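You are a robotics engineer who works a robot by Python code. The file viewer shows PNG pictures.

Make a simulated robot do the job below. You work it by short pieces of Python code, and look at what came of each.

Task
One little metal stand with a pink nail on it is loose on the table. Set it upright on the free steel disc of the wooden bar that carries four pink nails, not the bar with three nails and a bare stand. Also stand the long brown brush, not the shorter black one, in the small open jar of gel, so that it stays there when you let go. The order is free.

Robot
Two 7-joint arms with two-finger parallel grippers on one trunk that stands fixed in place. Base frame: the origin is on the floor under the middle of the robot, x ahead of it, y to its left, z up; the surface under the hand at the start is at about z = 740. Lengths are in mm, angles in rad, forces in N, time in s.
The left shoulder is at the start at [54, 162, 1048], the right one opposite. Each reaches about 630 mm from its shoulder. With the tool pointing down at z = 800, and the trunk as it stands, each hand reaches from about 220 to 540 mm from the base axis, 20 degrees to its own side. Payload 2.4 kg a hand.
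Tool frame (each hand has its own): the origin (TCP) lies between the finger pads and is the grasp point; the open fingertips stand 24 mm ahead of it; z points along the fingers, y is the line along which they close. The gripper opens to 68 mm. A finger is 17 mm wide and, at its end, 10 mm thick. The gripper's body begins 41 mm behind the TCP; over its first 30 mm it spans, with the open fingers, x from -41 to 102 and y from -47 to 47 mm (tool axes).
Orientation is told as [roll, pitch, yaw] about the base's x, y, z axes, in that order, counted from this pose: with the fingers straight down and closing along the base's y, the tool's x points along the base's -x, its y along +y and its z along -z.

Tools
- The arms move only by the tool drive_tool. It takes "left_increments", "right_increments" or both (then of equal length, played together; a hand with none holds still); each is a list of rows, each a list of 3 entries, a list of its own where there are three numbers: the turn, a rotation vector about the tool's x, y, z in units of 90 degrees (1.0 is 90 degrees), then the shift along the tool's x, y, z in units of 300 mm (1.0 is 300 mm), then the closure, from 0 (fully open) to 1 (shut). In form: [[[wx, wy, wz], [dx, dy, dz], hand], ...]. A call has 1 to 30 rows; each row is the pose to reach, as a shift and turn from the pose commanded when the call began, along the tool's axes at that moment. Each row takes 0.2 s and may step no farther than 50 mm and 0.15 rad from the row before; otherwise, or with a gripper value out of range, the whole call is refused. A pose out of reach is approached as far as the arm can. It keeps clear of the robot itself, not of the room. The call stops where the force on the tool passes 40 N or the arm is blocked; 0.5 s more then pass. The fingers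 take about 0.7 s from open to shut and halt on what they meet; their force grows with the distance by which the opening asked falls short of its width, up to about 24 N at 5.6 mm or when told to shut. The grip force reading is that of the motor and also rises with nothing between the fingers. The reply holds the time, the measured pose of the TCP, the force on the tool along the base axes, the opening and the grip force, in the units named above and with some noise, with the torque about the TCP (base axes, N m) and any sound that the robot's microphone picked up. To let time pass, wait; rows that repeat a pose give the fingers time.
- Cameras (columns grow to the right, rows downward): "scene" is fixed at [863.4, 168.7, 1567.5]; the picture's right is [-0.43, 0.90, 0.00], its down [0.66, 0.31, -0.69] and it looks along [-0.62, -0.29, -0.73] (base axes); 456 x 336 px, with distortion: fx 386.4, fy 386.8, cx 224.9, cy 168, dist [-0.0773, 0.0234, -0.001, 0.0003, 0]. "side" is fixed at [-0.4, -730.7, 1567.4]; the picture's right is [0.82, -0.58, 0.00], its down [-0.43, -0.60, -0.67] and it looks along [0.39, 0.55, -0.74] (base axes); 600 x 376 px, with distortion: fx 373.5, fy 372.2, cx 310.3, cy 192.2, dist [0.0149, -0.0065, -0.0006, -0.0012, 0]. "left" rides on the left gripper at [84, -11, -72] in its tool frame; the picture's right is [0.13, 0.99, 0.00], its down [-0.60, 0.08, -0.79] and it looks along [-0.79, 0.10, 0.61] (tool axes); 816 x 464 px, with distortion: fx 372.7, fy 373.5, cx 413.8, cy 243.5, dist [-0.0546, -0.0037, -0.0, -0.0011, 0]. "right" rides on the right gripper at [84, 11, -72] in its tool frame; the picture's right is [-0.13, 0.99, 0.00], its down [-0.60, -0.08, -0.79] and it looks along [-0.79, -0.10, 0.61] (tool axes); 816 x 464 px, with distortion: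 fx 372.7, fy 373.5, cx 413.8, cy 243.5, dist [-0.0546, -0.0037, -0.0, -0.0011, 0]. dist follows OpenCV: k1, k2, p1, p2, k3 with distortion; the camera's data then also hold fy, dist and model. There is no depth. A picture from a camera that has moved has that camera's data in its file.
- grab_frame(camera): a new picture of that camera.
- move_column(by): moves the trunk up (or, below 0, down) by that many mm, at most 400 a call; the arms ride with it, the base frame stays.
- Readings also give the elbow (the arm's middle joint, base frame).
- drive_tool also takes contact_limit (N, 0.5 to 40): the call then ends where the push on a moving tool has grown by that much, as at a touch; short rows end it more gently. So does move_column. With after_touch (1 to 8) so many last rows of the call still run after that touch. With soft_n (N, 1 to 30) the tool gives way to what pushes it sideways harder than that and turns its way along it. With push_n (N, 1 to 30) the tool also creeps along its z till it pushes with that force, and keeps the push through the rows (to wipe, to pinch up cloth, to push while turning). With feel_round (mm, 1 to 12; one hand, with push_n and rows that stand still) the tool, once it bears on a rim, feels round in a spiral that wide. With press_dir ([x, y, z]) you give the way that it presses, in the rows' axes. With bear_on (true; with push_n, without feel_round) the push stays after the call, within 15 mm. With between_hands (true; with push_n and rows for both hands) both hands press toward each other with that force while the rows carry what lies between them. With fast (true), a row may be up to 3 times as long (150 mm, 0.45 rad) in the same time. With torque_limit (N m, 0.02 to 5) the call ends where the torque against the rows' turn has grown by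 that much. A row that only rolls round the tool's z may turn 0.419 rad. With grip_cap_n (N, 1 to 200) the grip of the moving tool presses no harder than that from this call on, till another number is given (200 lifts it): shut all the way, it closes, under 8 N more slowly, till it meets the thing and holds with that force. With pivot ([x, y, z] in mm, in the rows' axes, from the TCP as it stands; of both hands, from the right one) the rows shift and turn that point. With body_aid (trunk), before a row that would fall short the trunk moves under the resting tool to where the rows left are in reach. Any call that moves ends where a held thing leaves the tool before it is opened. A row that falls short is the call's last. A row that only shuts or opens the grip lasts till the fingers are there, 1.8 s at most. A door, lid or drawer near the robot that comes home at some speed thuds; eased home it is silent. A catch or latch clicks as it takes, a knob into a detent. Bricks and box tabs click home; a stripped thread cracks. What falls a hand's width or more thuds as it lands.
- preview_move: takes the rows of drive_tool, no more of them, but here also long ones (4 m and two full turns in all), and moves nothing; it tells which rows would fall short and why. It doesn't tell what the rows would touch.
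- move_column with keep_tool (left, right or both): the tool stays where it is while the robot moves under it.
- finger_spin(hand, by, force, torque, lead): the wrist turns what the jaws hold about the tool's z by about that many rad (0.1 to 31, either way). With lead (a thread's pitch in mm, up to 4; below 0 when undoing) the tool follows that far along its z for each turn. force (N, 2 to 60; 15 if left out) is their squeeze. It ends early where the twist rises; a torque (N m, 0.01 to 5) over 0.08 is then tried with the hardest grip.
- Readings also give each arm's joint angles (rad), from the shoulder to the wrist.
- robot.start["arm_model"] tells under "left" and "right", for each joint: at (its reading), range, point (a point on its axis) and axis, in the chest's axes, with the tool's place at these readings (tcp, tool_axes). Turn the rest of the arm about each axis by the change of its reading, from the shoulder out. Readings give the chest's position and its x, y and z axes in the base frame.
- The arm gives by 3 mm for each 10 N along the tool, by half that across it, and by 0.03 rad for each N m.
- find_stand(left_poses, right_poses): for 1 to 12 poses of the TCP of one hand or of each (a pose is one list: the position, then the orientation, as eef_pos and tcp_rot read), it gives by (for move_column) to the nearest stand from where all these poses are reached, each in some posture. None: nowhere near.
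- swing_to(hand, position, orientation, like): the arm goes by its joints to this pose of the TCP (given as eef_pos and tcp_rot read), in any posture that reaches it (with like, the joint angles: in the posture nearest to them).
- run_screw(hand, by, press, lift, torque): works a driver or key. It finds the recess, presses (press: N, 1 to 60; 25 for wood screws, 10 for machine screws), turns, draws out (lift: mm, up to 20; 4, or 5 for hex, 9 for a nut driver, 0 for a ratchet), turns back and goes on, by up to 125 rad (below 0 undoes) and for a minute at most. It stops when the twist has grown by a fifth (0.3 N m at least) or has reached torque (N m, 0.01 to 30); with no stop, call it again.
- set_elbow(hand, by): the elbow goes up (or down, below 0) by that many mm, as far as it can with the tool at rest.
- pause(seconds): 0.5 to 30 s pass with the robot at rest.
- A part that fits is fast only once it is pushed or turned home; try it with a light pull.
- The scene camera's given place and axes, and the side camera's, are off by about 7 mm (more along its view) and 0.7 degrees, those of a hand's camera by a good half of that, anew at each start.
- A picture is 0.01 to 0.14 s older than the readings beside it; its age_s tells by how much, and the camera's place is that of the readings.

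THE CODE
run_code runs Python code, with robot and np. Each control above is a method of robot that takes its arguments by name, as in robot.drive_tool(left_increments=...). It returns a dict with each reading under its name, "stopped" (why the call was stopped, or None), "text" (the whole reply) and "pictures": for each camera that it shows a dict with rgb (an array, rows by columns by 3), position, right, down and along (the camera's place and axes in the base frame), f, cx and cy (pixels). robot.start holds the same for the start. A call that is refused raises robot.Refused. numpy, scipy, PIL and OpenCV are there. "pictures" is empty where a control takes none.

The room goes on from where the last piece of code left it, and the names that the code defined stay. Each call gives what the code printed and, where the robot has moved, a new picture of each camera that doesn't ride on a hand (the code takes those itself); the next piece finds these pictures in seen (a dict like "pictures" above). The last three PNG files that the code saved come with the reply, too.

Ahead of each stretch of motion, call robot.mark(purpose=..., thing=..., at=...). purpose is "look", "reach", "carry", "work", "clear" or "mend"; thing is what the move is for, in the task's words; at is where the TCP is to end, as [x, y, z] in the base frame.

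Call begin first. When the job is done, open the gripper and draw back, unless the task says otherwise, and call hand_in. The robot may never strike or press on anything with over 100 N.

Request:
begin()

```text
The code runs in /workdir/runs/start0.
time: 0.0
left_eef_pos: [327.8, 232.0, 1097.6]
left_tcp_rot: [0.0, 0.0, 0.0]
left_force: [-0.2, -0.5, 0.1]
left_ft_torque: [-0.02, -0.01, -0.01]
left_opening: 68.0
left_grip_force: 0.1
left_joint angles: [-0.183, 2.334, 0.714, 1.632, 2.313, -1.738, 0.527]
left_elbow: [129.0, 322.5, 1210.8]
right_eef_pos: [206.7, -253.0, 1037.8]
right_tcp_rot: [0.0, 0.001, 0.002]
right_force: [-0.5, 0.6, -1.3]
right_ft_torque: [-0.04, 0.0, -0.02]
right_opening: 67.9
right_grip_force: 0.0
right_joint angles: [0.37, 1.752, 0.508, 2.307, 2.241, -1.955, 0.897]
right_elbow: [65.0, -395.8, 1109.9]
trunk travel left (down, up): [-263.0, 587.0]
chest position: [37.8, 0.2, 1049.6]
chest axes: [[0.9899, 0.0003, -0.1415], [-0.0002, 1.0, 0.0005], [0.1415, -0.0004, 0.9899]]
at 0 s; pictures: scene, side
```

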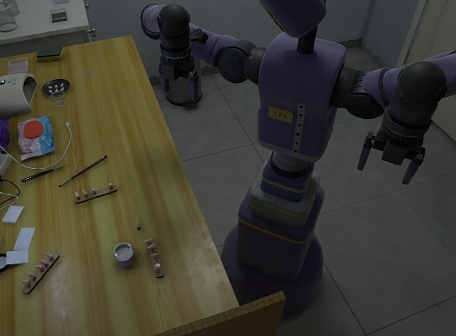

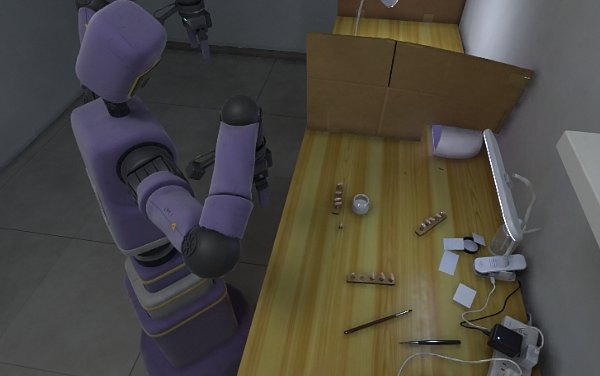

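```python
from PIL import Image
import cv2
print(robot.start.keys())
print(robot.start['arm_model'])
P={}
for c in ['scene','side','left','right']:
    r=robot.grab_frame(camera=c)
    P[c]=r['pictures'][c]
    print(c,{k:v for k,v in P[c].items() if k!='rgb'})
def crop(p,box,s,name,gain=1.0):
    a=p['rgb'] if isinstance(p,dict) else p
    a=np.clip(a.astype(float)*gain,0,255).astype(np.uint8)
    im=Image.fromarray(a).crop(box); im=im.resize((im.width*s,im.height*s),Image.BICUBIC); im.save(name)
crop(P['scene'],(0,130,220,320),5,'a.png',1.6)
crop(P['side'],(300,160,500,370),5,'b.png',1.5)
Image.fromarray(np.vstack([P['left']['rgb'],P['right']['rgb']])).save('c.png')
```

```text
dict_keys(['stopped', 'text', 'time', 'left_eef_pos', 'left_tcp_rot', 'left_force', 'left_ft_torque', 'left_opening', 'left_grip_force', 'left_joint angles', 'left_elbow', 'right_eef_pos', 'right_tcp_rot', 'right_force', 'right_ft_torque', 'right_opening', 'right_grip_force', 'right_joint angles', 'right_elbow', 'trunk travel left (down, up)', 'chest position', 'chest axes', 'pictures', 'arm_model'])
{'left': {'at': [-0.18396, 2.33351, 0.71401, 1.63153, 2.31256, -1.73852, 0.52657], 'range': [[-1.15192, 2.96706], [-0.40143, 2.56563], [-2.56563, 2.56563], [0.03491, 2.51327], [-2.86234, 2.86234], [-2.00713, 2.00713], [-3.00197, 3.00197]], 'point': [[16.2, 101.6, -0.1], [16.2, 162.7, -0.1], [25.1, 214.6, 48.6], [67.5, 323.9, 171.0], [130.0, 307.1, 209.7], [253.0, 232.7, 253.0], [261.0, 232.7, 198.6]], 'axis': [[-0.0001, -1.0, 0.0004], [0.9838, -0.0001, -0.1794], [-0.124, -0.7232, -0.6794], [0.5462, 0.5219, -0.6552], [-0.8194, 0.4954, -0.2885], [-0.4973, -0.8646, -0.0722], [-0.1444, 0.0005, 0.9895]], 'slides': [False, False, False, False, False, False, False], 'tcp': [277.0, 232.6, 88.8], 'tool_axes':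 [[-0.9895, -0.0001, -0.1444], [0.0, 1.0, -0.0005], [0.1444, -0.0005, -0.9895]]}, 'right': {'at': [0.37001, 1.75318, 0.50807, 2.30663, 2.241, -1.95477, 0.8964], 'range': [[-1.15192, 2.96706], [-0.40143, 2.56563], [-2.56563, 2.56563], [0.03491, 2.51327], [-2.86234, 2.86234], [-2.00713, 2.00713], [-3.00197, 3.00197]], 'point': [[16.2, -100.6, 0.0], [16.2, -161.8, 0.0], [11.4, -232.3, 12.2], [17.1, -394.7, 60.5], [63.6, -360.9, 109.2], [141.4, -252.0, 177.3], [149.3, -252.1, 122.8]], 'axis': [[-0.0001, -1.0, 0.0004], [-0.931, -0.0001, -0.3649], [-0.0662, -0.9833, 0.1693], [-0.7665, 0.1588, 0.6223], [0.518, 0.7256, 0.4529], [0.7736, -0.6234, 0.1138], [0.1443, -0.0016, -0.9895]], 'slides': [False, False, False, False, False, False, False], 'tcp': [165.3, -252.3, 13.0], 'tool_axes': [[-0.9895, -0.0014, -0.1443], [-0.0011, 1.0, -0.0018], [0.1443, -0.0016, -0.9895]]}}
scene {'position': array([ 863.4,  168.7, 1567.5]), 'right': array([-0.4276,  0.904 ,  0.    ]), 'down': array([ 0.6562,  0.3104, -0.6878]), 'along': array([-0.6218, -0.2941, -0.7259]), 'f': 386.4, 'cx': 224.9, 'cy': 168.0, 'fy': 386.8, 'dist': array([-0.0773,  0.0234, -0.001 ,  0.0003,  0.    ]), 'model': 'radial', 'age_s': 0.025}
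side {'position': array([-4.0000e-01, -7.3070e+02,  1.5674e+03]), 'right': array([ 0.8169, -0.5768,  0.    ]), 'down': array([-0.4265, -0.604 , -0.6732]), 'along': array([ 0.3883,  0.55  , -0.7394]), 'f': 373.5, 'cx': 310.3, 'cy': 192.2, 'fy': 372.2, 'dist': array([ 0.0149, -0.0065, -0.0006, -0.0012,  0.    ]), 'model': 'radial', 'age_s': 0.028}
left {'position': array([ 243.5,  220.3, 1167.5]), 'right': array([-1.302e-01,  9.915e-01,  6.000e-04]), 'down': array([0.6055, 0.079 , 0.7919]), 'along': array([ 0.7851,  0.1034, -0.6107]), 'f': 372.7, 'cx': 413.8, 'cy': 243.5, 'fy': 373.5, 'dist': array([-0.0546, -0.0037, -0.    , -0.0011,  0.    ]), 'model': 'radial', 'age_s': 0.039}
right {'position': array([ 123.8, -243.3, 1109.1]), 'right': array([ 0.1276,  0.9918, -0.0012]), 'down': array([ 0.6045, -0.0768,  0.793 ]), 'along': array([ 0.7863, -0.1019, -0.6094]), 'f': 372.7, 'cx': 413.8, 'cy': 243.5, 'fy': 373.5, 'dist': array([-0.0546, -0.0037, -0.    , -0.0011,  0.    ]), 'model': 'radial', 'age_s': 0.033}
at 0 s; pictures: a.png, b.png, c.png
```

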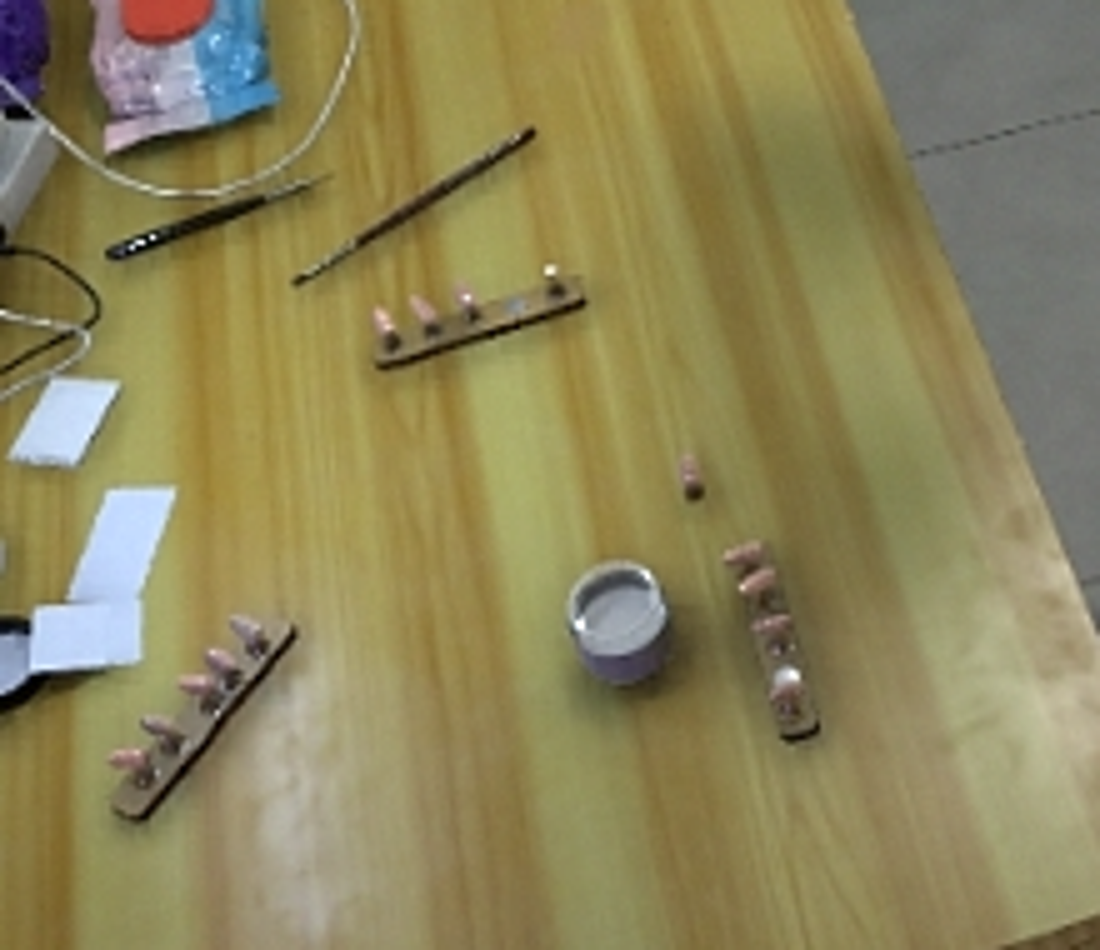

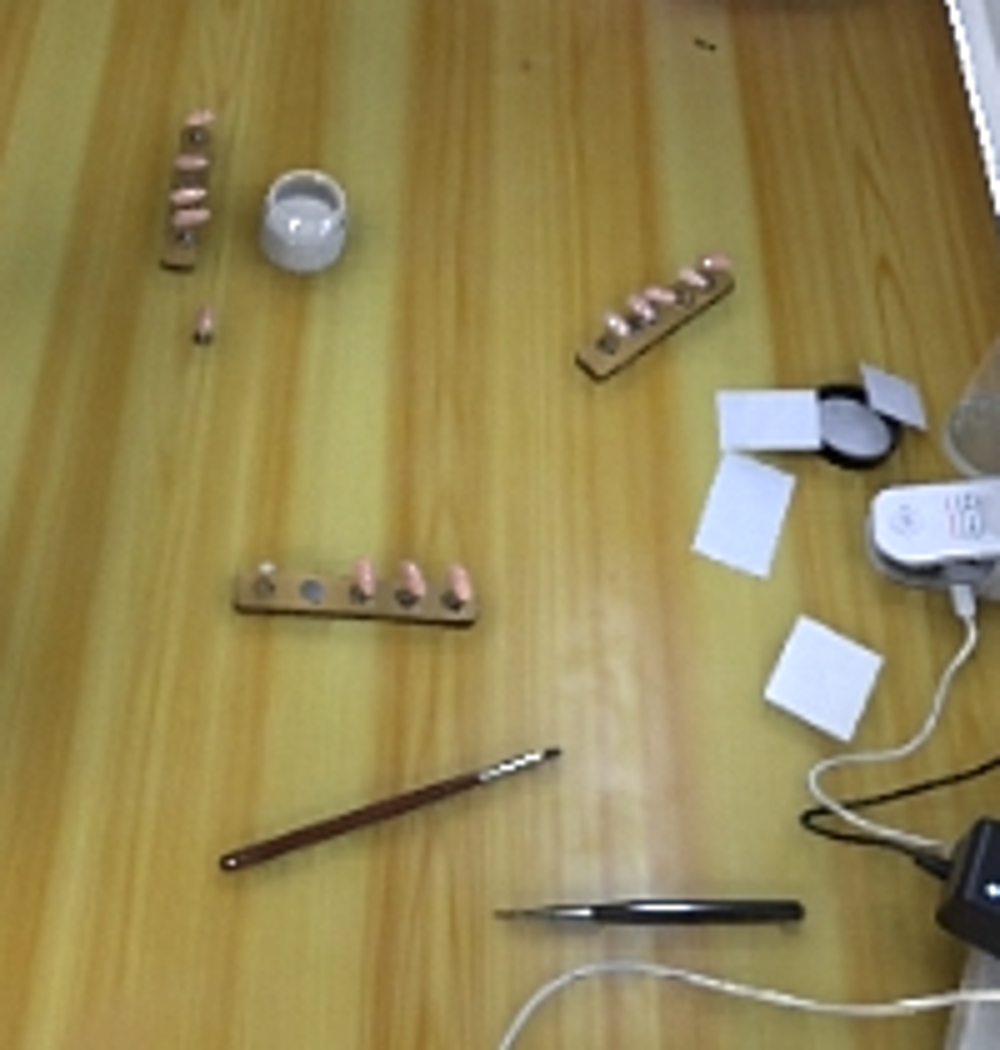

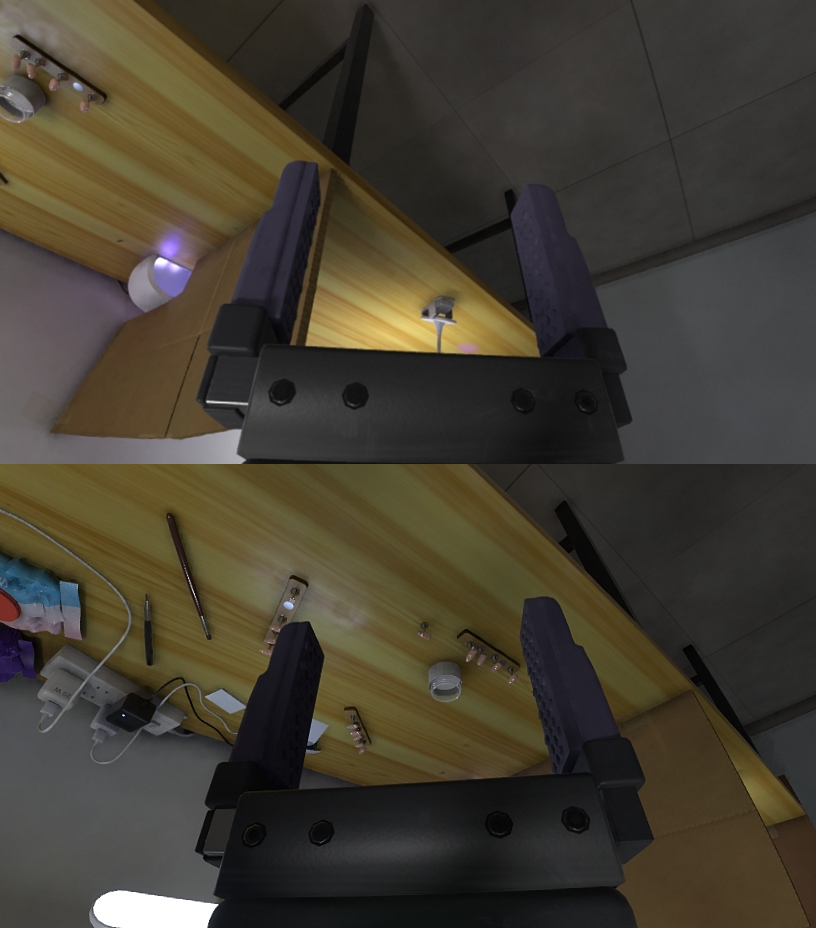

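```python
from scipy.spatial.transform import Rotation as Rot
from scipy.optimize import least_squares
def Kof(p): return np.array([[p['f'],0,p['cx']],[0,p.get('fy',p['f']),p['cy']],[0,0,1.]])
def Rof(p): return np.array([p['right'],p['down'],p['along']]).T
def ray(p,uv):
    n=cv2.undistortPoints(np.array([[uv]],float),Kof(p),np.array(p['dist'],float)).ravel()
    d=Rof(p)@np.array([n[0],n[1],1.]); return np.array(p['position'],float),d/np.linalg.norm(d)
def onz(p,uv,z):
    o,d=ray(p,uv); return o+d*(z-o[2])/d[2]
def proj(p,X):
    X=np.atleast_2d(np.array(X,float)); c=(X-p['position'])@Rof(p)
    uv,_=cv2.projectPoints(c,np.zeros(3),np.zeros(3),Kof(p),np.array(p['dist'],float)); return uv.reshape(-1,2)
def tri(obs):
    A=np.zeros((3,3));b=np.zeros(3)
    for p,uv in obs:
        o,d=ray(p,uv);M=np.eye(3)-np.outer(d,d);A+=M;b+=M@o
    X=np.linalg.solve(A,b); return X,[np.round(proj(p,X)[0]-uv,1) for p,uv in obs]
from PIL import ImageDraw
def zoom(p,box,s,name=None,gain=1.0,step=10,pts=None):
    a=p['rgb'] if isinstance(p,dict) else p
    a=np.clip(a.astype(float)*gain,0,255).astype(np.uint8)
    im=Image.fromarray(a).crop(box); im=im.resize((im.width*s,im.height*s),Image.BICUBIC)
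    d=ImageDraw.Draw(im)
    for x in range((box[0]//step+1)*step,box[2],step):
        X=(x-box[0]+.5)*s; d.line([(X,0),(X,6)],fill='cyan'); d.text((X-8,7),str(x),fill='cyan')
    for y in range((box[1]//step+1)*step,box[3],step):
        Y=(y-box[1]+.5)*s; d.line([(0,Y),(6,Y)],fill='cyan'); d.text((8,Y-5),str(y),fill='cyan')
    if pts is not None:
        for u,v in pts:
            X=(u-box[0]+.5)*s;Y=(v-box[1]+.5)*s; d.ellipse([X-1.5,Y-1.5,X+1.5,Y+1.5],fill='lime')
    if name: im.save(name)
    return im
def avgframe(c,n=6):
    ps=[robot.grab_frame(camera=c)['pictures'][c] for i in range(n)]
    p=dict(ps[-1]); p['rgb']=np.mean([q['rgb'].astype(float) for q in ps],0)
    for k in ['position','right','down','along']: p[k]=np.mean([q[k] for q in ps],0)
    return p
P0={c:avgframe(c) for c in P}
zoom(P0['right'],(400,140,540,250),8,'a.png',1.6)
zoom(P0['left'],(0,20,130,130),8,'b.png',1.4)
zoom(P0['right'],(130,30,330,210),5,'c.png',1.6)
print(robot.grab_frame(camera='side')['text'])
```

```text
taken
at 0 s; pictures: a.png, b.png, c.png
```

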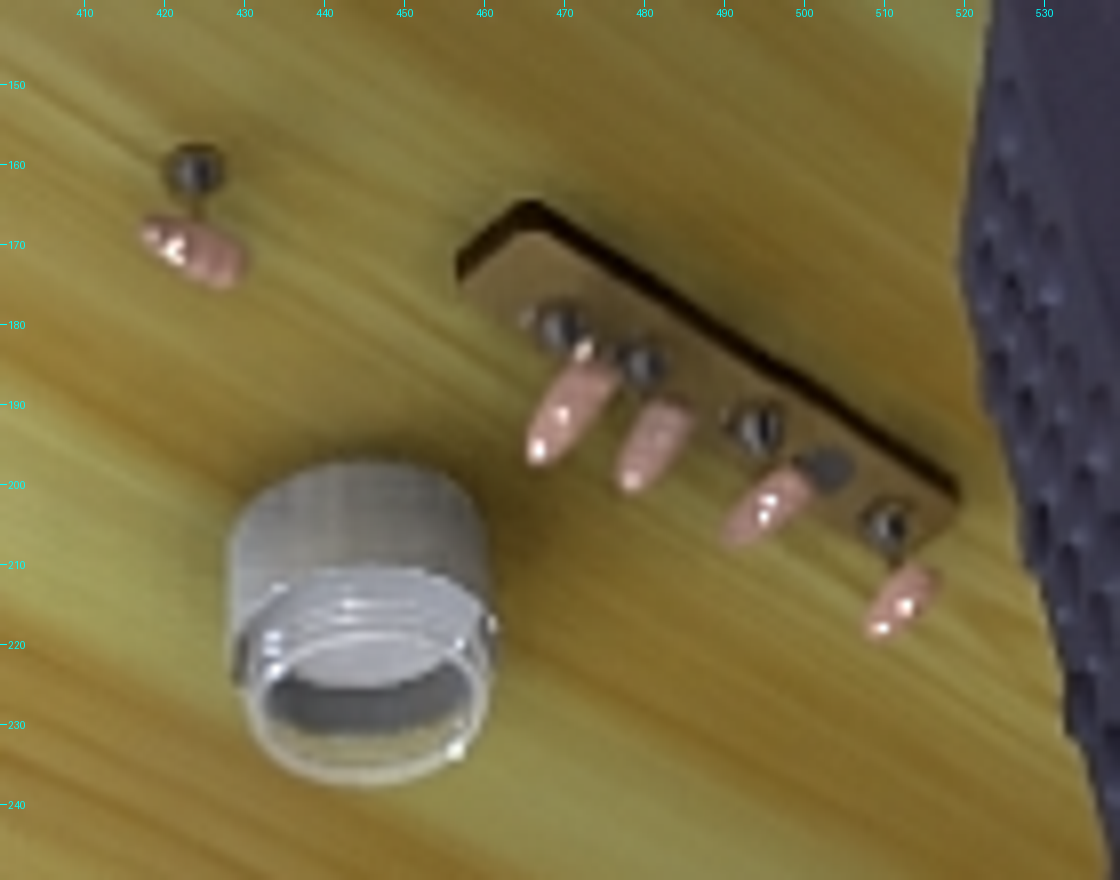

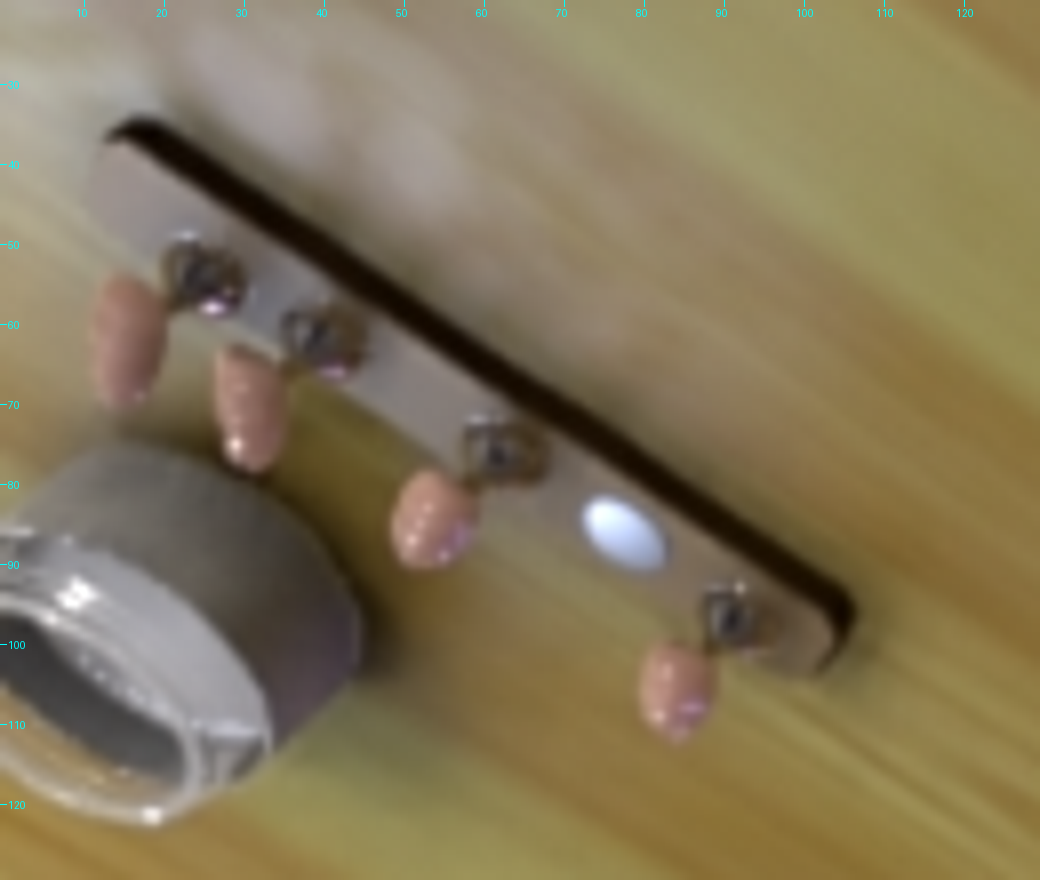

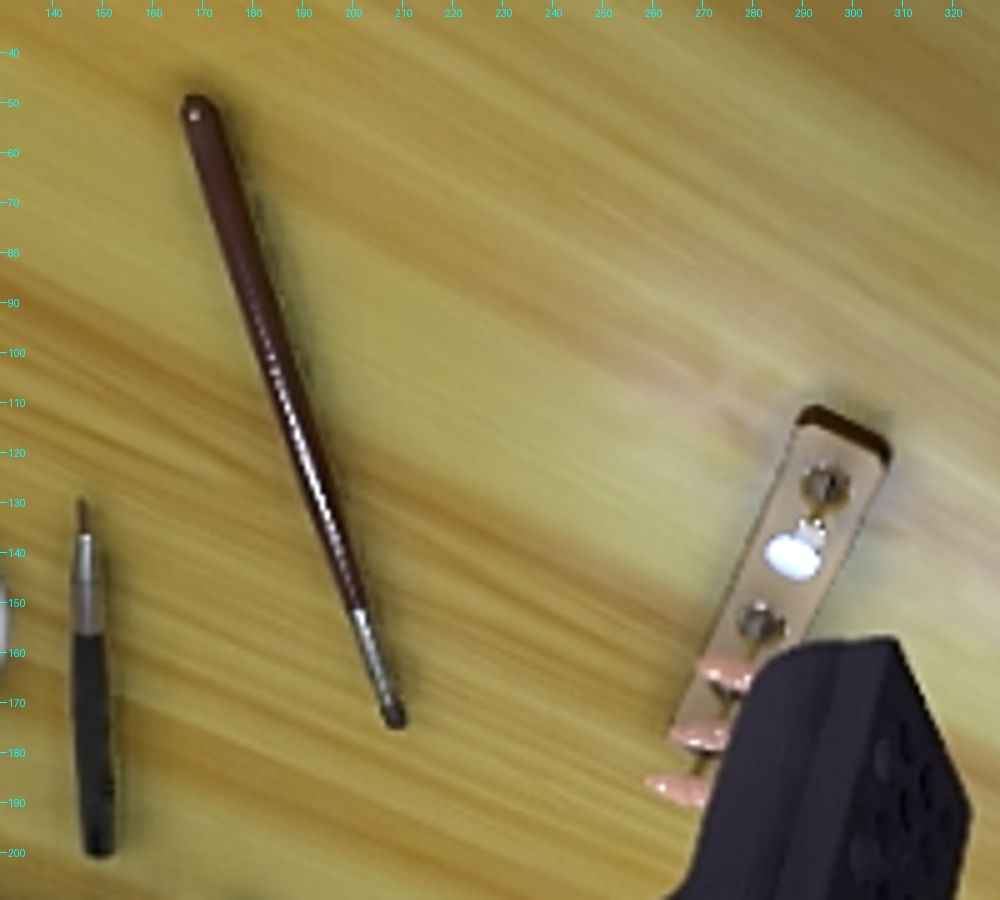

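```python
zoom(P0['scene'],(100,210,180,290),12,'a.png',1.7)
zoom(P0['side'],(320,170,390,240),14,'b.png',1.5)
i1=zoom(P0['scene'],(45,145,130,210),8,None,1.7); i2=zoom(P0['side'],(335,260,420,345),8,None,1.5)
im=Image.new('RGB',(1360,680)); im.paste(i1,(0,0)); im.paste(i2,(680,0)); im.save('c.png')
```

```text
at 0 s; pictures: a.png, b.png, c.png
```

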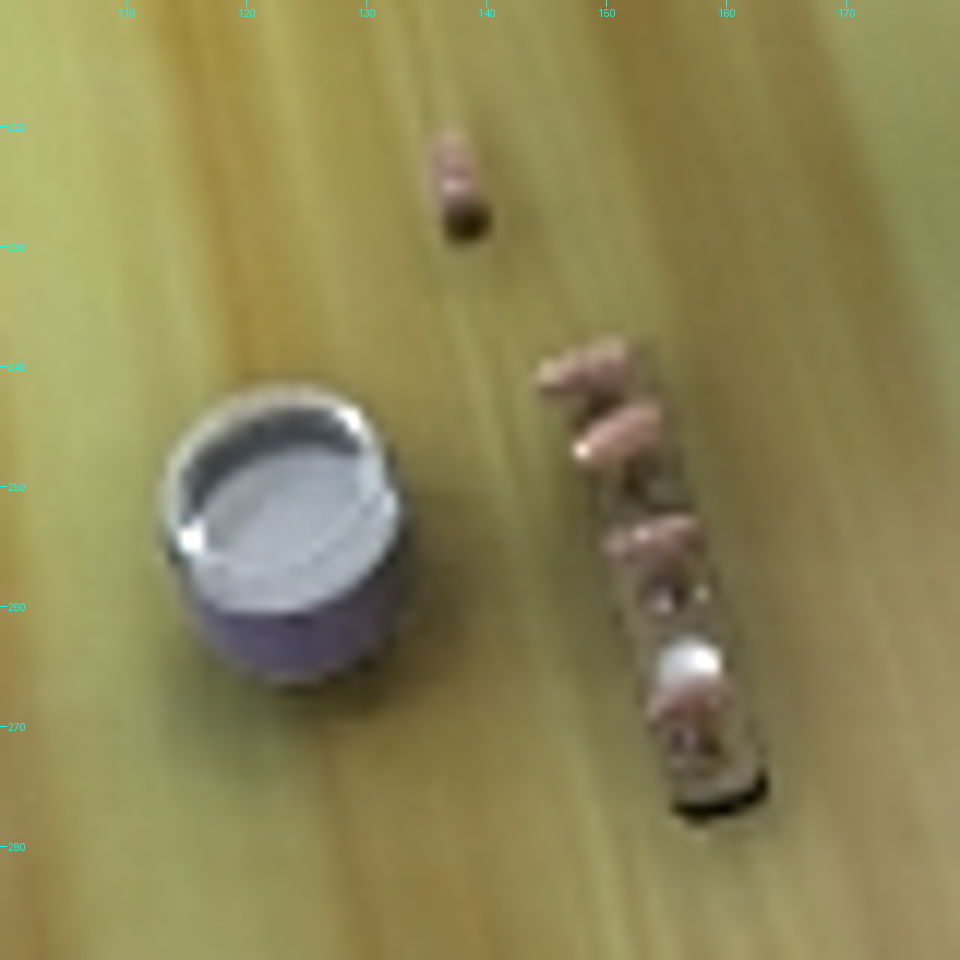

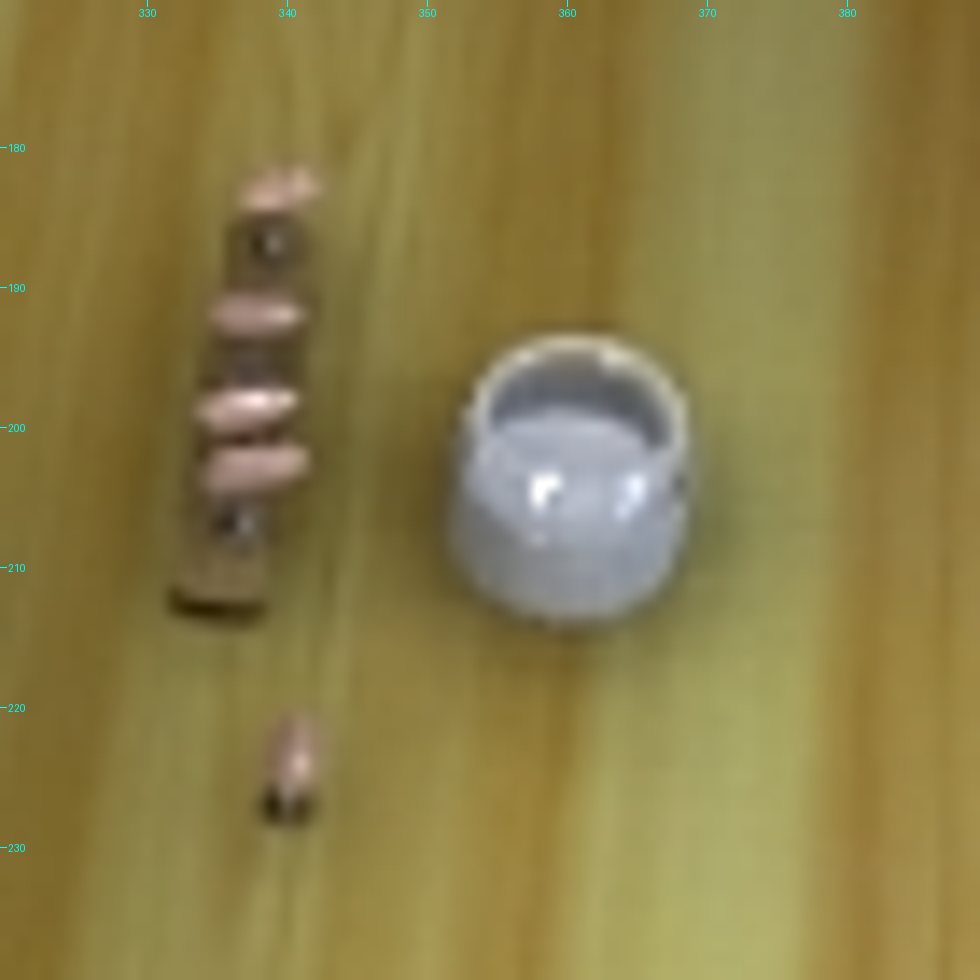

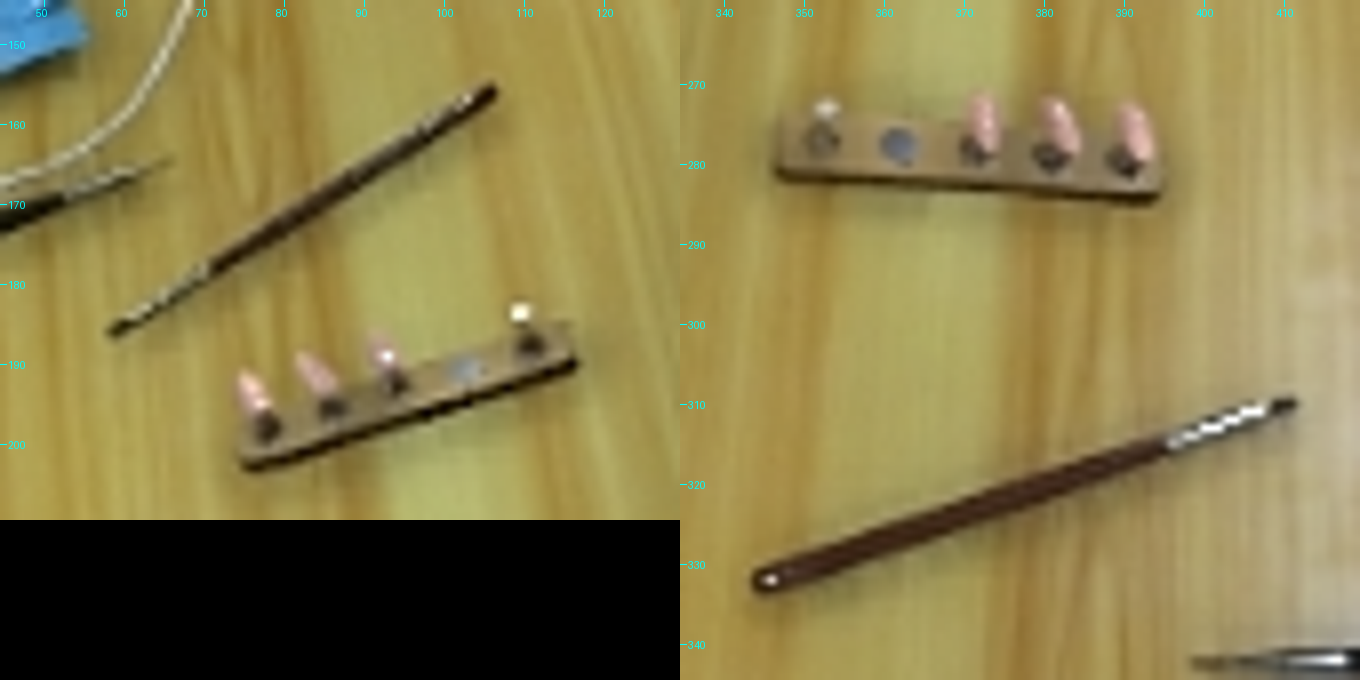

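```python
obs0={
'sbase':{'scene':(138.3,227.6),'side':(340,226.8),'right':(423.8,160.6)},
'snail':{'scene':(137.4,223.5),'side':(340.6,223.3),'right':(423.8,170.9)},
'disc':{'scene':(157,264.8),'right':(502.7,198.1),'left':(77.5,86.1)},
'b1':{'side':(336,207),'right':(469.6,180.3),'left':(25,54)},
'b2':{'scene':(152.2,249.7),'right':(479.6,184.9),'left':(40,62)},
'b3':{'scene':(155.6,258.5),'right':(493.8,192.9),'left':(62.5,76)},
'b5':{'scene':(157.6,271.6),'side':(338.6,186.8),'right':(510.3,205),'left':(91.5,96.8)},
'n1':{'scene':(148.3,239.9),'side':(337.7,202.8),'right':(470.7,191),'left':(15.3,62.2)},
'n2':{'scene':(150.9,245.5),'side':(337.2,198.5),'right':(481.2,195.1),'left':(30.8,70.5)},
'n3':{'scene':(153.8,254.4),'side':(337.8,191.9),'right':(495.6,203),'left':(53.6,84.4)},
'n5':{'scene':(156.6,268),'side':(339.5,183),'right':(512.3,215),'left':(84.1,106)},
'rim':{'scene':(122.5,249.5),'side':(360.8,199.7),'right':(445.3,227.9)},
'bend':{'scene':(106.4,155.6),'side':(343.6,332.5),'right':(168.5,48.8)},
'bfer':{'scene':(70.6,178.2),'side':(395.4,315),'right':(201.2,151.3)},
'btip':{'scene':(58,186.3),'side':(411.6,309.7),'right':(209,175.2)},
'disc2':{'scene':(102.6,190.7),'side':(361.8,277.6),'right':(288,140.8)},
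}
def adj(p,d):
    q=dict(p); R=Rof(p); R2=R@Rot.from_rotvec(d[3:]).as_matrix()
    q['position']=p['position']+R@d[:3]; q['right'],q['down'],q['along']=R2.T; return q
cams=['scene','side','left','right']
names=list(obs0)
X0=np.array([tri([(P0[c],uv) for c,uv in obs0[n].items()])[0] for n in names])
def res(x):
    D=x[:24].reshape(4,6); X=x[24:].reshape(-1,3); r=[]
    Q={c:adj(P0[c],D[i]) for i,c in enumerate(cams)}
    for i,c in enumerate(cams):
        k=1 if i<2 else .55
        r+=list(D[i,:3]/(np.array([4,4,7])*k))+list(D[i,3:]/(0.008*k))
    for n,Xi in zip(names,X):
        for c,uv in obs0[n].items(): r+=list((proj(Q[c],Xi)[0]-uv)/0.4)
    return np.array(r)
s=least_squares(res,np.r_[np.zeros(24),X0.ravel()])
D=s.x[:24].reshape(4,6);print(np.round(D,4),s.cost)
XX=dict(zip(names,s.x[24:].reshape(-1,3)))
for n,x0 in zip(names,X0): print(n,np.round(XX[n],1),np.round(x0,1))
Q0={c:adj(P0[c],D[i]) for i,c in enumerate(cams)}
print(np.linalg.norm(XX['bend']-XX['btip']))
```

```text
[[ 1.2906e+00  2.2260e-01 -2.1982e+00 -2.9000e-03  5.8000e-03 -1.2000e-03]
 [ 9.5770e-01 -8.6290e-01  6.6500e-02  2.2000e-03  1.1900e-02  1.6000e-03]
 [ 2.8730e-01 -1.9665e+00 -3.3037e+00  5.5000e-03 -9.0000e-04  2.4000e-03]
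 [-2.2830e-01  1.5584e+00  3.1139e+00 -3.3000e-03  1.0000e-03  1.1000e-03]] 13.917198852547584
sbase [ 440.8 -271.3  735.4] [ 434.4 -272.4  737.1]
snail [ 441.  -271.7  754. ] [ 434.5 -272.8  754.9]
disc [ 515.1 -168.1  742.7] [ 516.9 -169.8  743.1]
b1 [ 473.9 -213.7  744.1] [ 469.  -209.8  745.5]
b2 [ 484.6 -200.6  743.1] [ 486.7 -202.6  743.2]
b3 [ 502.2 -180.8  743.1] [ 504.  -182.4  743.4]
b5 [ 529.4 -156.4  743.6] [ 526.1 -155.4  745.3]
n1 [ 474.9 -214.5  762.6] [ 472.4 -214.2  763.7]
n2 [ 485.2 -200.7  761.9] [ 482.3 -200.3  763.1]
n3 [ 502.7 -181.2  761.8] [ 499.8 -180.8  762.9]
n5 [ 530.6 -156.5  761.9] [ 527.1 -155.7  763.1]
rim [ 530.  -251.1  775.1] [ 523.2 -251.6  775.3]
bend [ 260.8 -508.5  736.8] [ 256.4 -510.   738.4]
bfer [ 384.6 -546.   738.6] [ 379.6 -546.7  740. ]
btip [ 424.2 -558.9  737.9] [ 419.5 -559.2  739.3]
disc2 [ 383.3 -429.   741.7] [ 378.  -429.9  743.1]
171.05632896381758
at 0 s; pictures: none, as the robot has not moved
```

```python
q=Q0['right']
def seg(a,b,z,p=q):
    A=onz(p,a,z);B=onz(p,b,z);d=B-A;return np.round(A,1),np.round(B,1),round(np.linalg.norm(d),1),round(np.degrees(np.arctan2(d[1],d[0])),1)
print('nail',seg((417.3,168.2),(430.2,173.6),754))
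print('nail side',seg((340.3,226),(341,220.5),754,Q0['side']))
print('nail scene',seg((137,220.3),(137.8,226.5),754,Q0['scene']))
print('base',seg((420,160.6),(427.6,160.6),736))
print('bar edge',seg((467,168.5),(519,203),740))
print('bar edge L',seg((16,37),(103,97),740,Q0['left']))
print('rim out',seg((430.2,228),(460.5,228),775));print('rim in',seg((432.2,228),(458.5,228),775))
print('jar',seg((428,210),(460.7,210),745))
R0=np.diag([-1.,1,-1])
def R_from(rpy): return Rot.from_euler('xyz',rpy).as_matrix()@R0
def rpy_from(R): return Rot.from_matrix(R@R0.T).as_euler('xyz')
for poses in ([[441,-271,765,0,0,0.95]],[[515,-168,770,0,0,0.8]],[[515,-168,820,0,0,0.8]],[[441,-271,765,0,0,0.95],[515,-168,770,0,0,0.8],[515,-168,830,0,0,0.8],[330,-530,760,0,0,-0.3]]):
    r=robot.find_stand(right_poses=poses);print(r['text'])
```

```text
nail (array([ 435.7, -279.1,  754. ]), array([ 446.6, -264. ,  754. ]), np.float64(18.6), np.float64(54.1))
nail side (array([ 434.3, -279.4,  754. ]), array([ 447.9, -265.6,  754. ]), np.float64(19.3), np.float64(45.4))
nail scene (array([ 432.6, -277.9,  754. ]), array([ 447.9, -265.2,  754. ]), np.float64(19.9), np.float64(39.6))
base (array([ 439.2, -275.9,  736. ]), array([ 440.4, -266.3,  736. ]), np.float64(9.7), np.float64(82.7))
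bar edge (array([ 456.4, -216.8,  740. ]), array([ 530.5, -143.6,  740. ]), np.float64(104.1), np.float64(44.7))
bar edge L (array([ 455. , -217.4,  740. ]), array([ 530.9, -143.8,  740. ]), np.float64(105.7), np.float64(44.1))
rim out (array([ 528. , -272.3,  775. ]), array([ 533.4, -230.1,  775. ]), np.float64(42.5), np.float64(82.7))
rim in (array([ 528.4, -269.5,  775. ]), array([ 533. , -232.9,  775. ]), np.float64(36.8), np.float64(82.7))
jar (array([ 523.4, -274.2,  745. ]), array([ 529.4, -227.4,  745. ]), np.float64(47.1), np.float64(82.7))
by: -200.0
by: -200.0
by: None
by: None
at 0 s; pictures: scene, side
```

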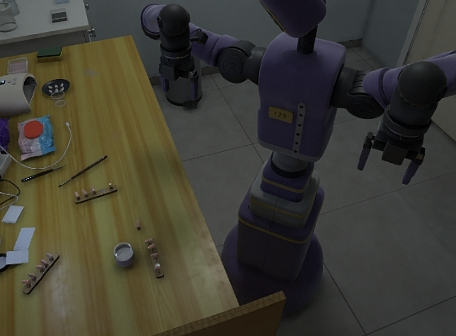

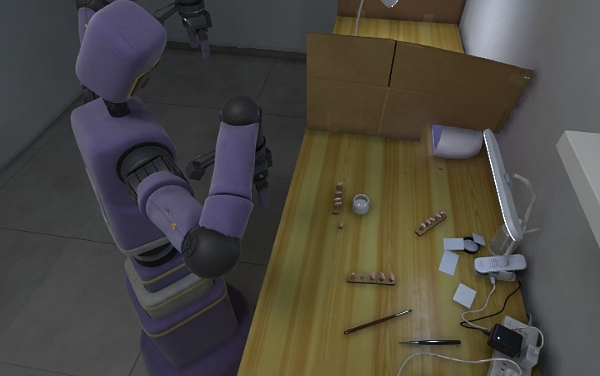

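```python
AM=robot.start['arm_model']['right']
at=np.array(AM['at']);rng=np.array(AM['range']);pts=np.array(AM['point']);axs=np.array(AM['axis']);axs/=np.linalg.norm(axs,axis=1)[:,None]
T0R=np.array(AM['tool_axes']).T;T0p=np.array(AM['tcp'])
def rod(a,t):
    K=np.array([[0,-a[2],a[1]],[a[2],0,-a[0]],[-a[1],a[0],0]]);return np.eye(3)+np.sin(t)*K+(1-np.cos(t))*K@K
def fk(qj,chest,allp=False):
    R=np.eye(3);t=np.zeros(3);J=[]
    for i in range(7):
        J.append(R@pts[i]+t)
        Ri=rod(axs[i],qj[i]-at[i]); t=t+R@(pts[i]-Ri@pts[i]); R=R@Ri
    cp,cR=chest
    if allp: return cp+cR@(R@T0p+t),cR@R@T0R,np.array(J)@cR.T+cp
    return cp+cR@(R@T0p+t),cR@R@T0R
def chest_of(r): return np.array(r['chest position']),np.array(r['chest axes']).T
ch0=chest_of(robot.start)
print(fk(np.array(robot.start['right_joint angles']),ch0,True))
def ik(p,R,q0,chest,w=0.5,m=0.03):
    def f(x):
        a,b=fk(x,chest); return np.r_[a-p,200*Rot.from_matrix(b@R.T).as_rotvec(),w*(x-q0)]
    s=least_squares(f,np.clip(q0,rng[:,0]+m+1e-3,rng[:,1]-m-1e-3),bounds=(rng[:,0]+m,rng[:,1]-m),max_nfev=60)
    return s.x,np.linalg.norm(s.fun[:6])
def Ryt(yaw,tilt,side=0):
    # tool z leans by tilt toward the heading yaw (deg)
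    return (Rot.from_euler('z',yaw,degrees=True)*Rot.from_euler('y',-tilt,degrees=True)*Rot.from_euler('x',side,degrees=True)).as_matrix()@R0
q0=np.array(robot.start['right_joint angles'])
cmd=[np.array(robot.start['right_eef_pos'],float),R_from(robot.start['right_tcp_rot'])]
def rows_for(path,base=None):
    p0,Rc=base or cmd
    return [[list(Rot.from_matrix(Rc.T@R).as_rotvec()/(np.pi/2)),list(Rc.T@(np.array(p)-p0)/300),float(g)] for p,R,g in path]
for tilt in (0,10,15,20,25,30):
    path=[([441,-271,830],Ryt(50,tilt),0),([441,-271,770],Ryt(50,tilt),0),([505,-178,810],Ryt(45,tilt),0),([508,-175,775],Ryt(45,tilt),0)]
    qq=q0
    print('tilt',tilt)
    for p,R,g in path:
        qq,e=ik(np.array(p),R,qq,ch0);print('  ',np.round(qq,2),round(e,1))
    print(robot.preview_move(right_increments=rows_for(path))['text'])
```

```text
(array([ 203.27716427, -252.01656726, 1038.79308435]), array([[-9.99925089e-01, -1.46985129e-03,  2.54830558e-03],
       [-1.56321035e-03,  1.00000110e+00, -4.36224239e-04],
       [-2.54987169e-03, -4.00852276e-04, -9.99926588e-01]]), array([[  53.8565    , -100.39514   , 1047.2574    ],
       [  53.86873975, -161.59514   , 1047.22679997],
       [  50.87684399, -232.11684094, 1059.86657724],
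       [  63.43189515, -394.58514335, 1106.60297404],
       [ 116.33446939, -360.8004348 , 1148.27149577],
       [ 202.91348499, -251.90975646, 1204.81587639],
       [ 203.0065328 , -251.94570177, 1149.74836014]]))
tilt 0
   [ 1.14  0.73 -0.76  1.23  1.04 -1.79 -0.6 ] 0.0
   [ 1.05  0.69 -0.79  1.12  0.99 -1.62 -0.65] 0.0
   [ 1.38  0.24 -0.87  0.55  0.89 -1.59 -0.6 ] 0.0
   [ 1.42  0.12 -0.96  0.23  0.95 -1.4  -0.72] 2.8
right hand would fall short: row 2, 3, 4 (row 2: joint 1, 2 at its end (1 is at the shoulder); short by 13.0 mm and 0.0 rad; the last pose is in reach with the trunk moved by -150.0 mm; with body_aid the robot looks for a place from which the rows are in reach)
tilt 10
   [ 1.03  0.8  -0.63  1.32  1.11 -1.68 -0.62] 0.0
   [ 0.93  0.75 -0.66  1.22  1.06 -1.51 -0.69] 0.0
   [ 1.24  0.39 -0.76  0.88  0.93 -1.56 -0.52] 0.0
   [ 1.22  0.33 -0.78  0.73  0.91 -1.44 -0.59] 0.0
right hand would fall short: row 3, 4 (row 3: joint 1, 2 at its end (1 is at the shoulder); short by 91.0 mm and 0.052 rad; another posture of the arm reaches the last pose; with body_aid the robot looks for a place from which the rows are in reach)
tilt 15
   [ 0.97  0.82 -0.56  1.36  1.16 -1.62 -0.64] 0.0
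   [ 0.87  0.77 -0.59  1.25  1.11 -1.46 -0.72] 0.0
   [ 1.17  0.44 -0.71  0.98  0.95 -1.51 -0.51] 0.0
   [ 1.15  0.38 -0.73  0.85  0.93 -1.4  -0.57] 0.0
right hand would fall short: row 3, 4 (row 3: joint 1, 2 at its end (1 is at the shoulder); short by 69.0 mm and 0.052 rad; another posture of the arm reaches the last pose; with body_aid the robot looks for a place from which the rows are in reach)
tilt 20
   [ 0.91  0.85 -0.5   1.39  1.21 -1.56 -0.66] 0.0
   [ 0.81  0.79 -0.53  1.27  1.16 -1.4  -0.75] 0.0
   [ 1.11  0.48 -0.66  1.07  0.98 -1.46 -0.52] 0.0
   [ 1.08  0.43 -0.67  0.95  0.96 -1.35 -0.58] 0.0
right hand would fall short: row 3, 4 (row 3: joint 1, 2 at its end (1 is at the shoulder); short by 50.0 mm and 0.035 rad; another posture of the arm reaches the last pose; with body_aid the robot looks for a place from which the rows are in reach)
tilt 25
   [ 0.85  0.87 -0.44  1.41  1.26 -1.49 -0.69] 0.0
   [ 0.76  0.81 -0.47  1.29  1.22 -1.34 -0.8 ] 0.0
   [ 1.05  0.51 -0.61  1.14  1.01 -1.4  -0.53] 0.0
   [ 1.02  0.46 -0.62  1.02  0.99 -1.3  -0.59] 0.0
right hand would fall short: row 3, 4 (row 3: joint 1, 2 at its end (1 is at the shoulder); short by 30.0 mm and 0.017 rad; another posture of the arm reaches the last pose; with body_aid the robot looks for a place from which the rows are in reach)
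tilt 30
   [ 0.78  0.88 -0.38  1.42  1.32 -1.43 -0.73] 0.0
   [ 0.7   0.81 -0.41  1.29  1.28 -1.28 -0.85] 0.0
   [ 0.99  0.53 -0.56  1.19  1.04 -1.34 -0.55] 0.0
   [ 0.96  0.49 -0.57  1.08  1.03 -1.24 -0.62] 0.0
right hand would fall short: row 2, 3, 4 (row 2: joint 1, 5 at its end (1 is at the shoulder); short by 7.0 mm and 0.0 rad; another posture of the arm reaches the last pose; with body_aid the robot looks for a place from which the rows are in reach)
at 0 s; pictures: scene, side
```

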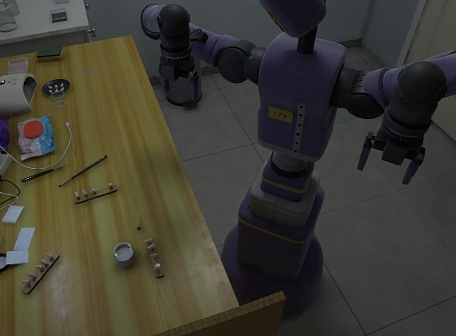

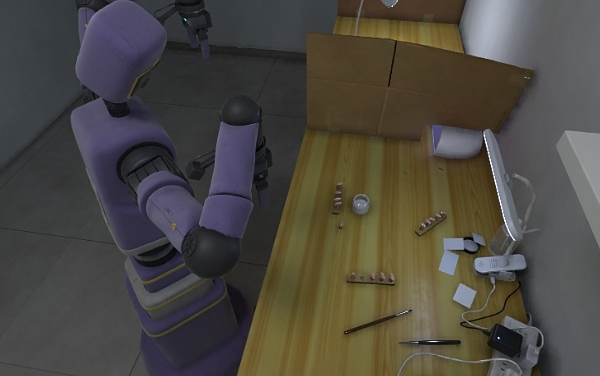

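```python
def pose(p,R): return [float(v) for v in list(p)+list(rpy_from(R))]
for tilt in (10,15,20):
    Ra=Ryt(50,tilt);Rb=Ryt(45,tilt)
    ps=[pose(np.array([441,-271,745])-24*Ra[:,2],Ra),pose(np.array([515,-168,750])-24*Rb[:,2],Rb),pose(np.array([515,-168,790])-24*Rb[:,2],Rb)]
    print(tilt,[robot.find_stand(right_poses=[p])['text'] for p in ps])
Ra=Ryt(50,15)
pre=np.array([441,-271,745])-(24+75)*Ra[:,2]
qq,e=ik(pre,Ra,q0,ch0);print(pre,qq,e)
for t in np.linspace(0,1,6):
    a,b,J=fk(q0+(qq-q0)*t,ch0,True);print(np.round(a),np.round(b[:,2],2),np.round(J[3]))
# brush poses
Rg=Ryt(-17,15);qg,e=ik(np.array([320,-527,760]),Rg,qq,ch0);print('brush',np.round(qg,2),e,fk(qg,ch0,True)[2][3],robot.find_stand(right_poses=[pose([320,-527,760],Rg)])['text'])
for h in (0,20,40,60,73,90):
    Rj=Ryt(h,75)@Rot.from_euler('z',np.pi).as_matrix()
    p=np.array([530,-251,850])-18*Rj[:,2]
    best=[]
    for j7 in (-2,2):
        s0=qg.copy();s0[6]=j7
        qj,e=ik(p,Rj,s0,ch0);print(h,np.round(qj,2),round(e,1),np.round(fk(qj,ch0,True)[2][3]),round(np.degrees(Rot.from_matrix(Rj@Rg.T).magnitude())))
    print(robot.find_stand(right_poses=[pose(p,Rj)])['text'])
```

```text
10 ['by: -100.0', 'by: -200.0', 'by: -100.0']
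15 ['by: -100.0', 'by: -200.0', 'by: -100.0']
20 ['by: -100.0', 'by: -200.0', 'by: -200.0']
[ 424.52979814 -290.62842224  840.6266568 ] [ 0.91756423  0.90461487 -0.49918267  1.42729147  1.20530715 -1.65145628
 -0.6531093 ] 0.006745060811019079
[ 203. -252. 1039.] [ 0. -0. -1.] [  63. -395. 1107.]
[ 254. -275. 1024.] [ 0.12  0.18 -0.98] [  74. -401. 1066.]
[ 303. -298.  992.] [ 0.2   0.28 -0.94] [  93. -398. 1027.]
[ 349. -310.  946.] [ 0.23  0.31 -0.92] [ 118. -387.  994.]
[ 390. -307.  892.] [ 0.21  0.29 -0.94] [ 148. -368.  968.]
[ 425. -291.  841.] [ 0.17  0.2  -0.97] [ 181. -342.  951.]
brush [ 0.43  1.17 -0.19  0.9   1.26 -1.18 -0.27] 0.009590445998814465 [ 106.58967879 -379.90059094  960.82861656] by: -200.0
0 [ 0.48  0.71 -0.37  1.68  0.09 -0.56 -2.43] 0.0 [ 139. -311.  879.] 168
0 [ 0.44  0.1   0.26  1.68  0.42 -0.75  2.77] 0.0 [ 149. -193.  828.] 168
by: 0.0
20 [ 0.92  1.08 -1.08  1.48  0.7  -0.01 -2.6 ] 0.0 [ 156. -362.  961.] 154
20 [ 0.47  0.56 -0.01  1.48  1.21 -0.64  2.48] 0.0 [ 144. -289.  864.] 154
by: -100.0
40 [ 1.17  1.   -1.34  1.06 -0.12  0.63 -1.79] 0.0 [ 186. -349.  974.] 141
40 [ 0.71  0.58 -0.    1.06  1.67 -1.04  1.88] 0.0 [ 184. -293.  893.] 141
by: -200.0
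60 [ 1.39  0.63 -1.94  0.23  0.28  1.37 -1.92] 14.0 [ 248. -283.  972.] 128
60 [ 1.22  0.56 -0.26  0.23  1.81 -1.45  1.37] 14.1 [ 248. -283.  972.] 128
by: -200.0
73 [ 1.42  0.63 -2.    0.23  0.25  1.48 -1.95] 43.3 [ 250. -283.  978.] 120
73 [ 1.25  0.56 -0.3   0.23  1.78 -1.57  1.33] 43.4 [ 250. -283.  978.] 120
by: None
90 [ 1.49  0.6  -2.26  0.23  0.37  1.62 -2.03] 80.7 [ 254. -280.  986.] 111
90 [ 1.29  0.54 -0.22  0.23  1.6  -1.73  1.27] 80.7 [ 254. -279.  986.] 111
by: None
at 0 s; pictures: scene, side
```

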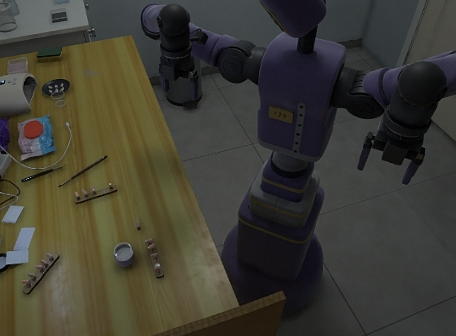

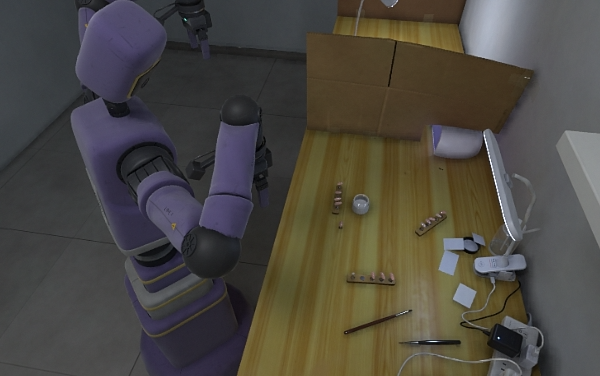

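```python
Rz180=Rot.from_euler('z',np.pi).as_matrix()
for tilt in (5,10,15):
  for h in (20,35):
    Ra=Ryt(50,tilt);Rb=Ryt(45,tilt);Rj=Ryt(h,75)@Rz180
    ps=[pose(np.array([441,-271,745])-24*Ra[:,2],Ra),pose(np.array([515,-168,750])-24*Rb[:,2],Rb),pose(np.array([515,-168,790])-24*Rb[:,2],Rb),pose([320,-527,760],Rg),pose(np.array([530,-251,850])-18*Rj[:,2],Rj),pose(np.array([530,-251,910])-18*Rj[:,2],Rj)]
    print(tilt,h,robot.find_stand(right_poses=ps)['text'])
print('table edge',onz(Q0['scene'],(131,36),734),onz(Q0['scene'],(238,305),734))
print('partition top',tri([(Q0['scene'],(284,292)),(Q0['side'],(306,34))]))
print('lamp',tri([(Q0['right'],(95,447)),(Q0['side'],(515,238))]))
```

```text
5 20 by: -200.0
5 35 by: -200.0
10 20 by: -200.0
10 35 by: -200.0
15 20 by: -200.0
15 35 by: -200.0
table edge [-399.10654765 -878.72137958  734.        ] [519.89848611  46.06947377 734.        ]
partition top (array([ 619.56786763,  145.44197817, 1077.41942378]), [array([-0.9,  0.4]), array([-0.4, -0.2])])
lamp (array([ 502.06865673, -633.89279387, 1053.92673097]), [array([-1.7, -2.5]), array([ 0.4, -1.8])])
at 0 s; pictures: scene, side
```

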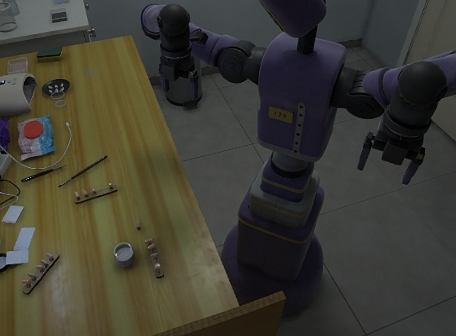

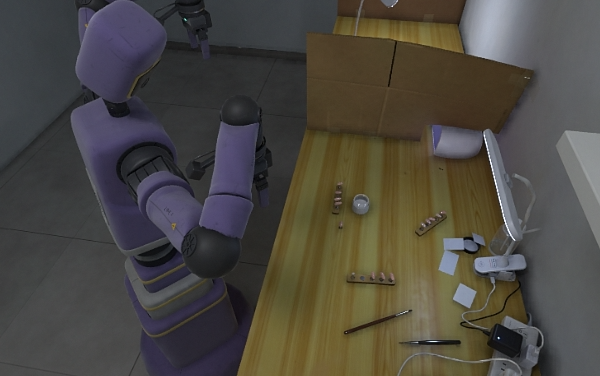

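```python
robot.mark(purpose='reach',thing='loose metal stand with a pink nail',at=[207,-253,858])
r=robot.move_column(by=-180)
print(r['text'])
cmd=[np.array(r['right_eef_pos'],float),R_from(r['right_tcp_rot'])]
P1={c:avgframe(c) for c in ['right','left']}
Image.fromarray(np.clip(np.vstack([P1['left']['rgb'],P1['right']['rgb']])*1.3,0,255).astype(np.uint8)).save('c.png')
```

```text
time: 2.7
left_eef_pos: [328.6, 231.2, 918.2]
left_tcp_rot: [0.002, 0.0, 0.002]
left_force: [-0.3, 0.2, 0.1]
left_ft_torque: [-0.02, -0.01, 0.01]
left_opening: 68.0
left_grip_force: 0.0
left_joint angles: [0.169, 2.288, 0.611, 1.792, 2.37, -1.744, 0.574]
left_elbow: [137.9, 329.3, 1026.8]
right_eef_pos: [206.6, -252.6, 859.3]
right_tcp_rot: [0.0, 0.001, 0.0]
right_force: [0.2, 0.1, -0.1]
right_ft_torque: [0.0, 0.04, 0.01]
right_opening: 67.9
right_grip_force: 0.1
right_joint angles: [1.129, 1.791, 0.035, 2.402, 2.375, -1.986, 0.915]
right_elbow: [72.0, -392.7, 922.3]
trunk travel left (down, up): [-83.0, 767.0]
chest position: [75.3, -0.7, 870.0]
chest axes: [[0.955, 0.0001, -0.2965], [0.0, 1.0, 0.0004], [0.2965, -0.0004, 0.955]]
at 3 s; pictures: scene, side, c.png
```

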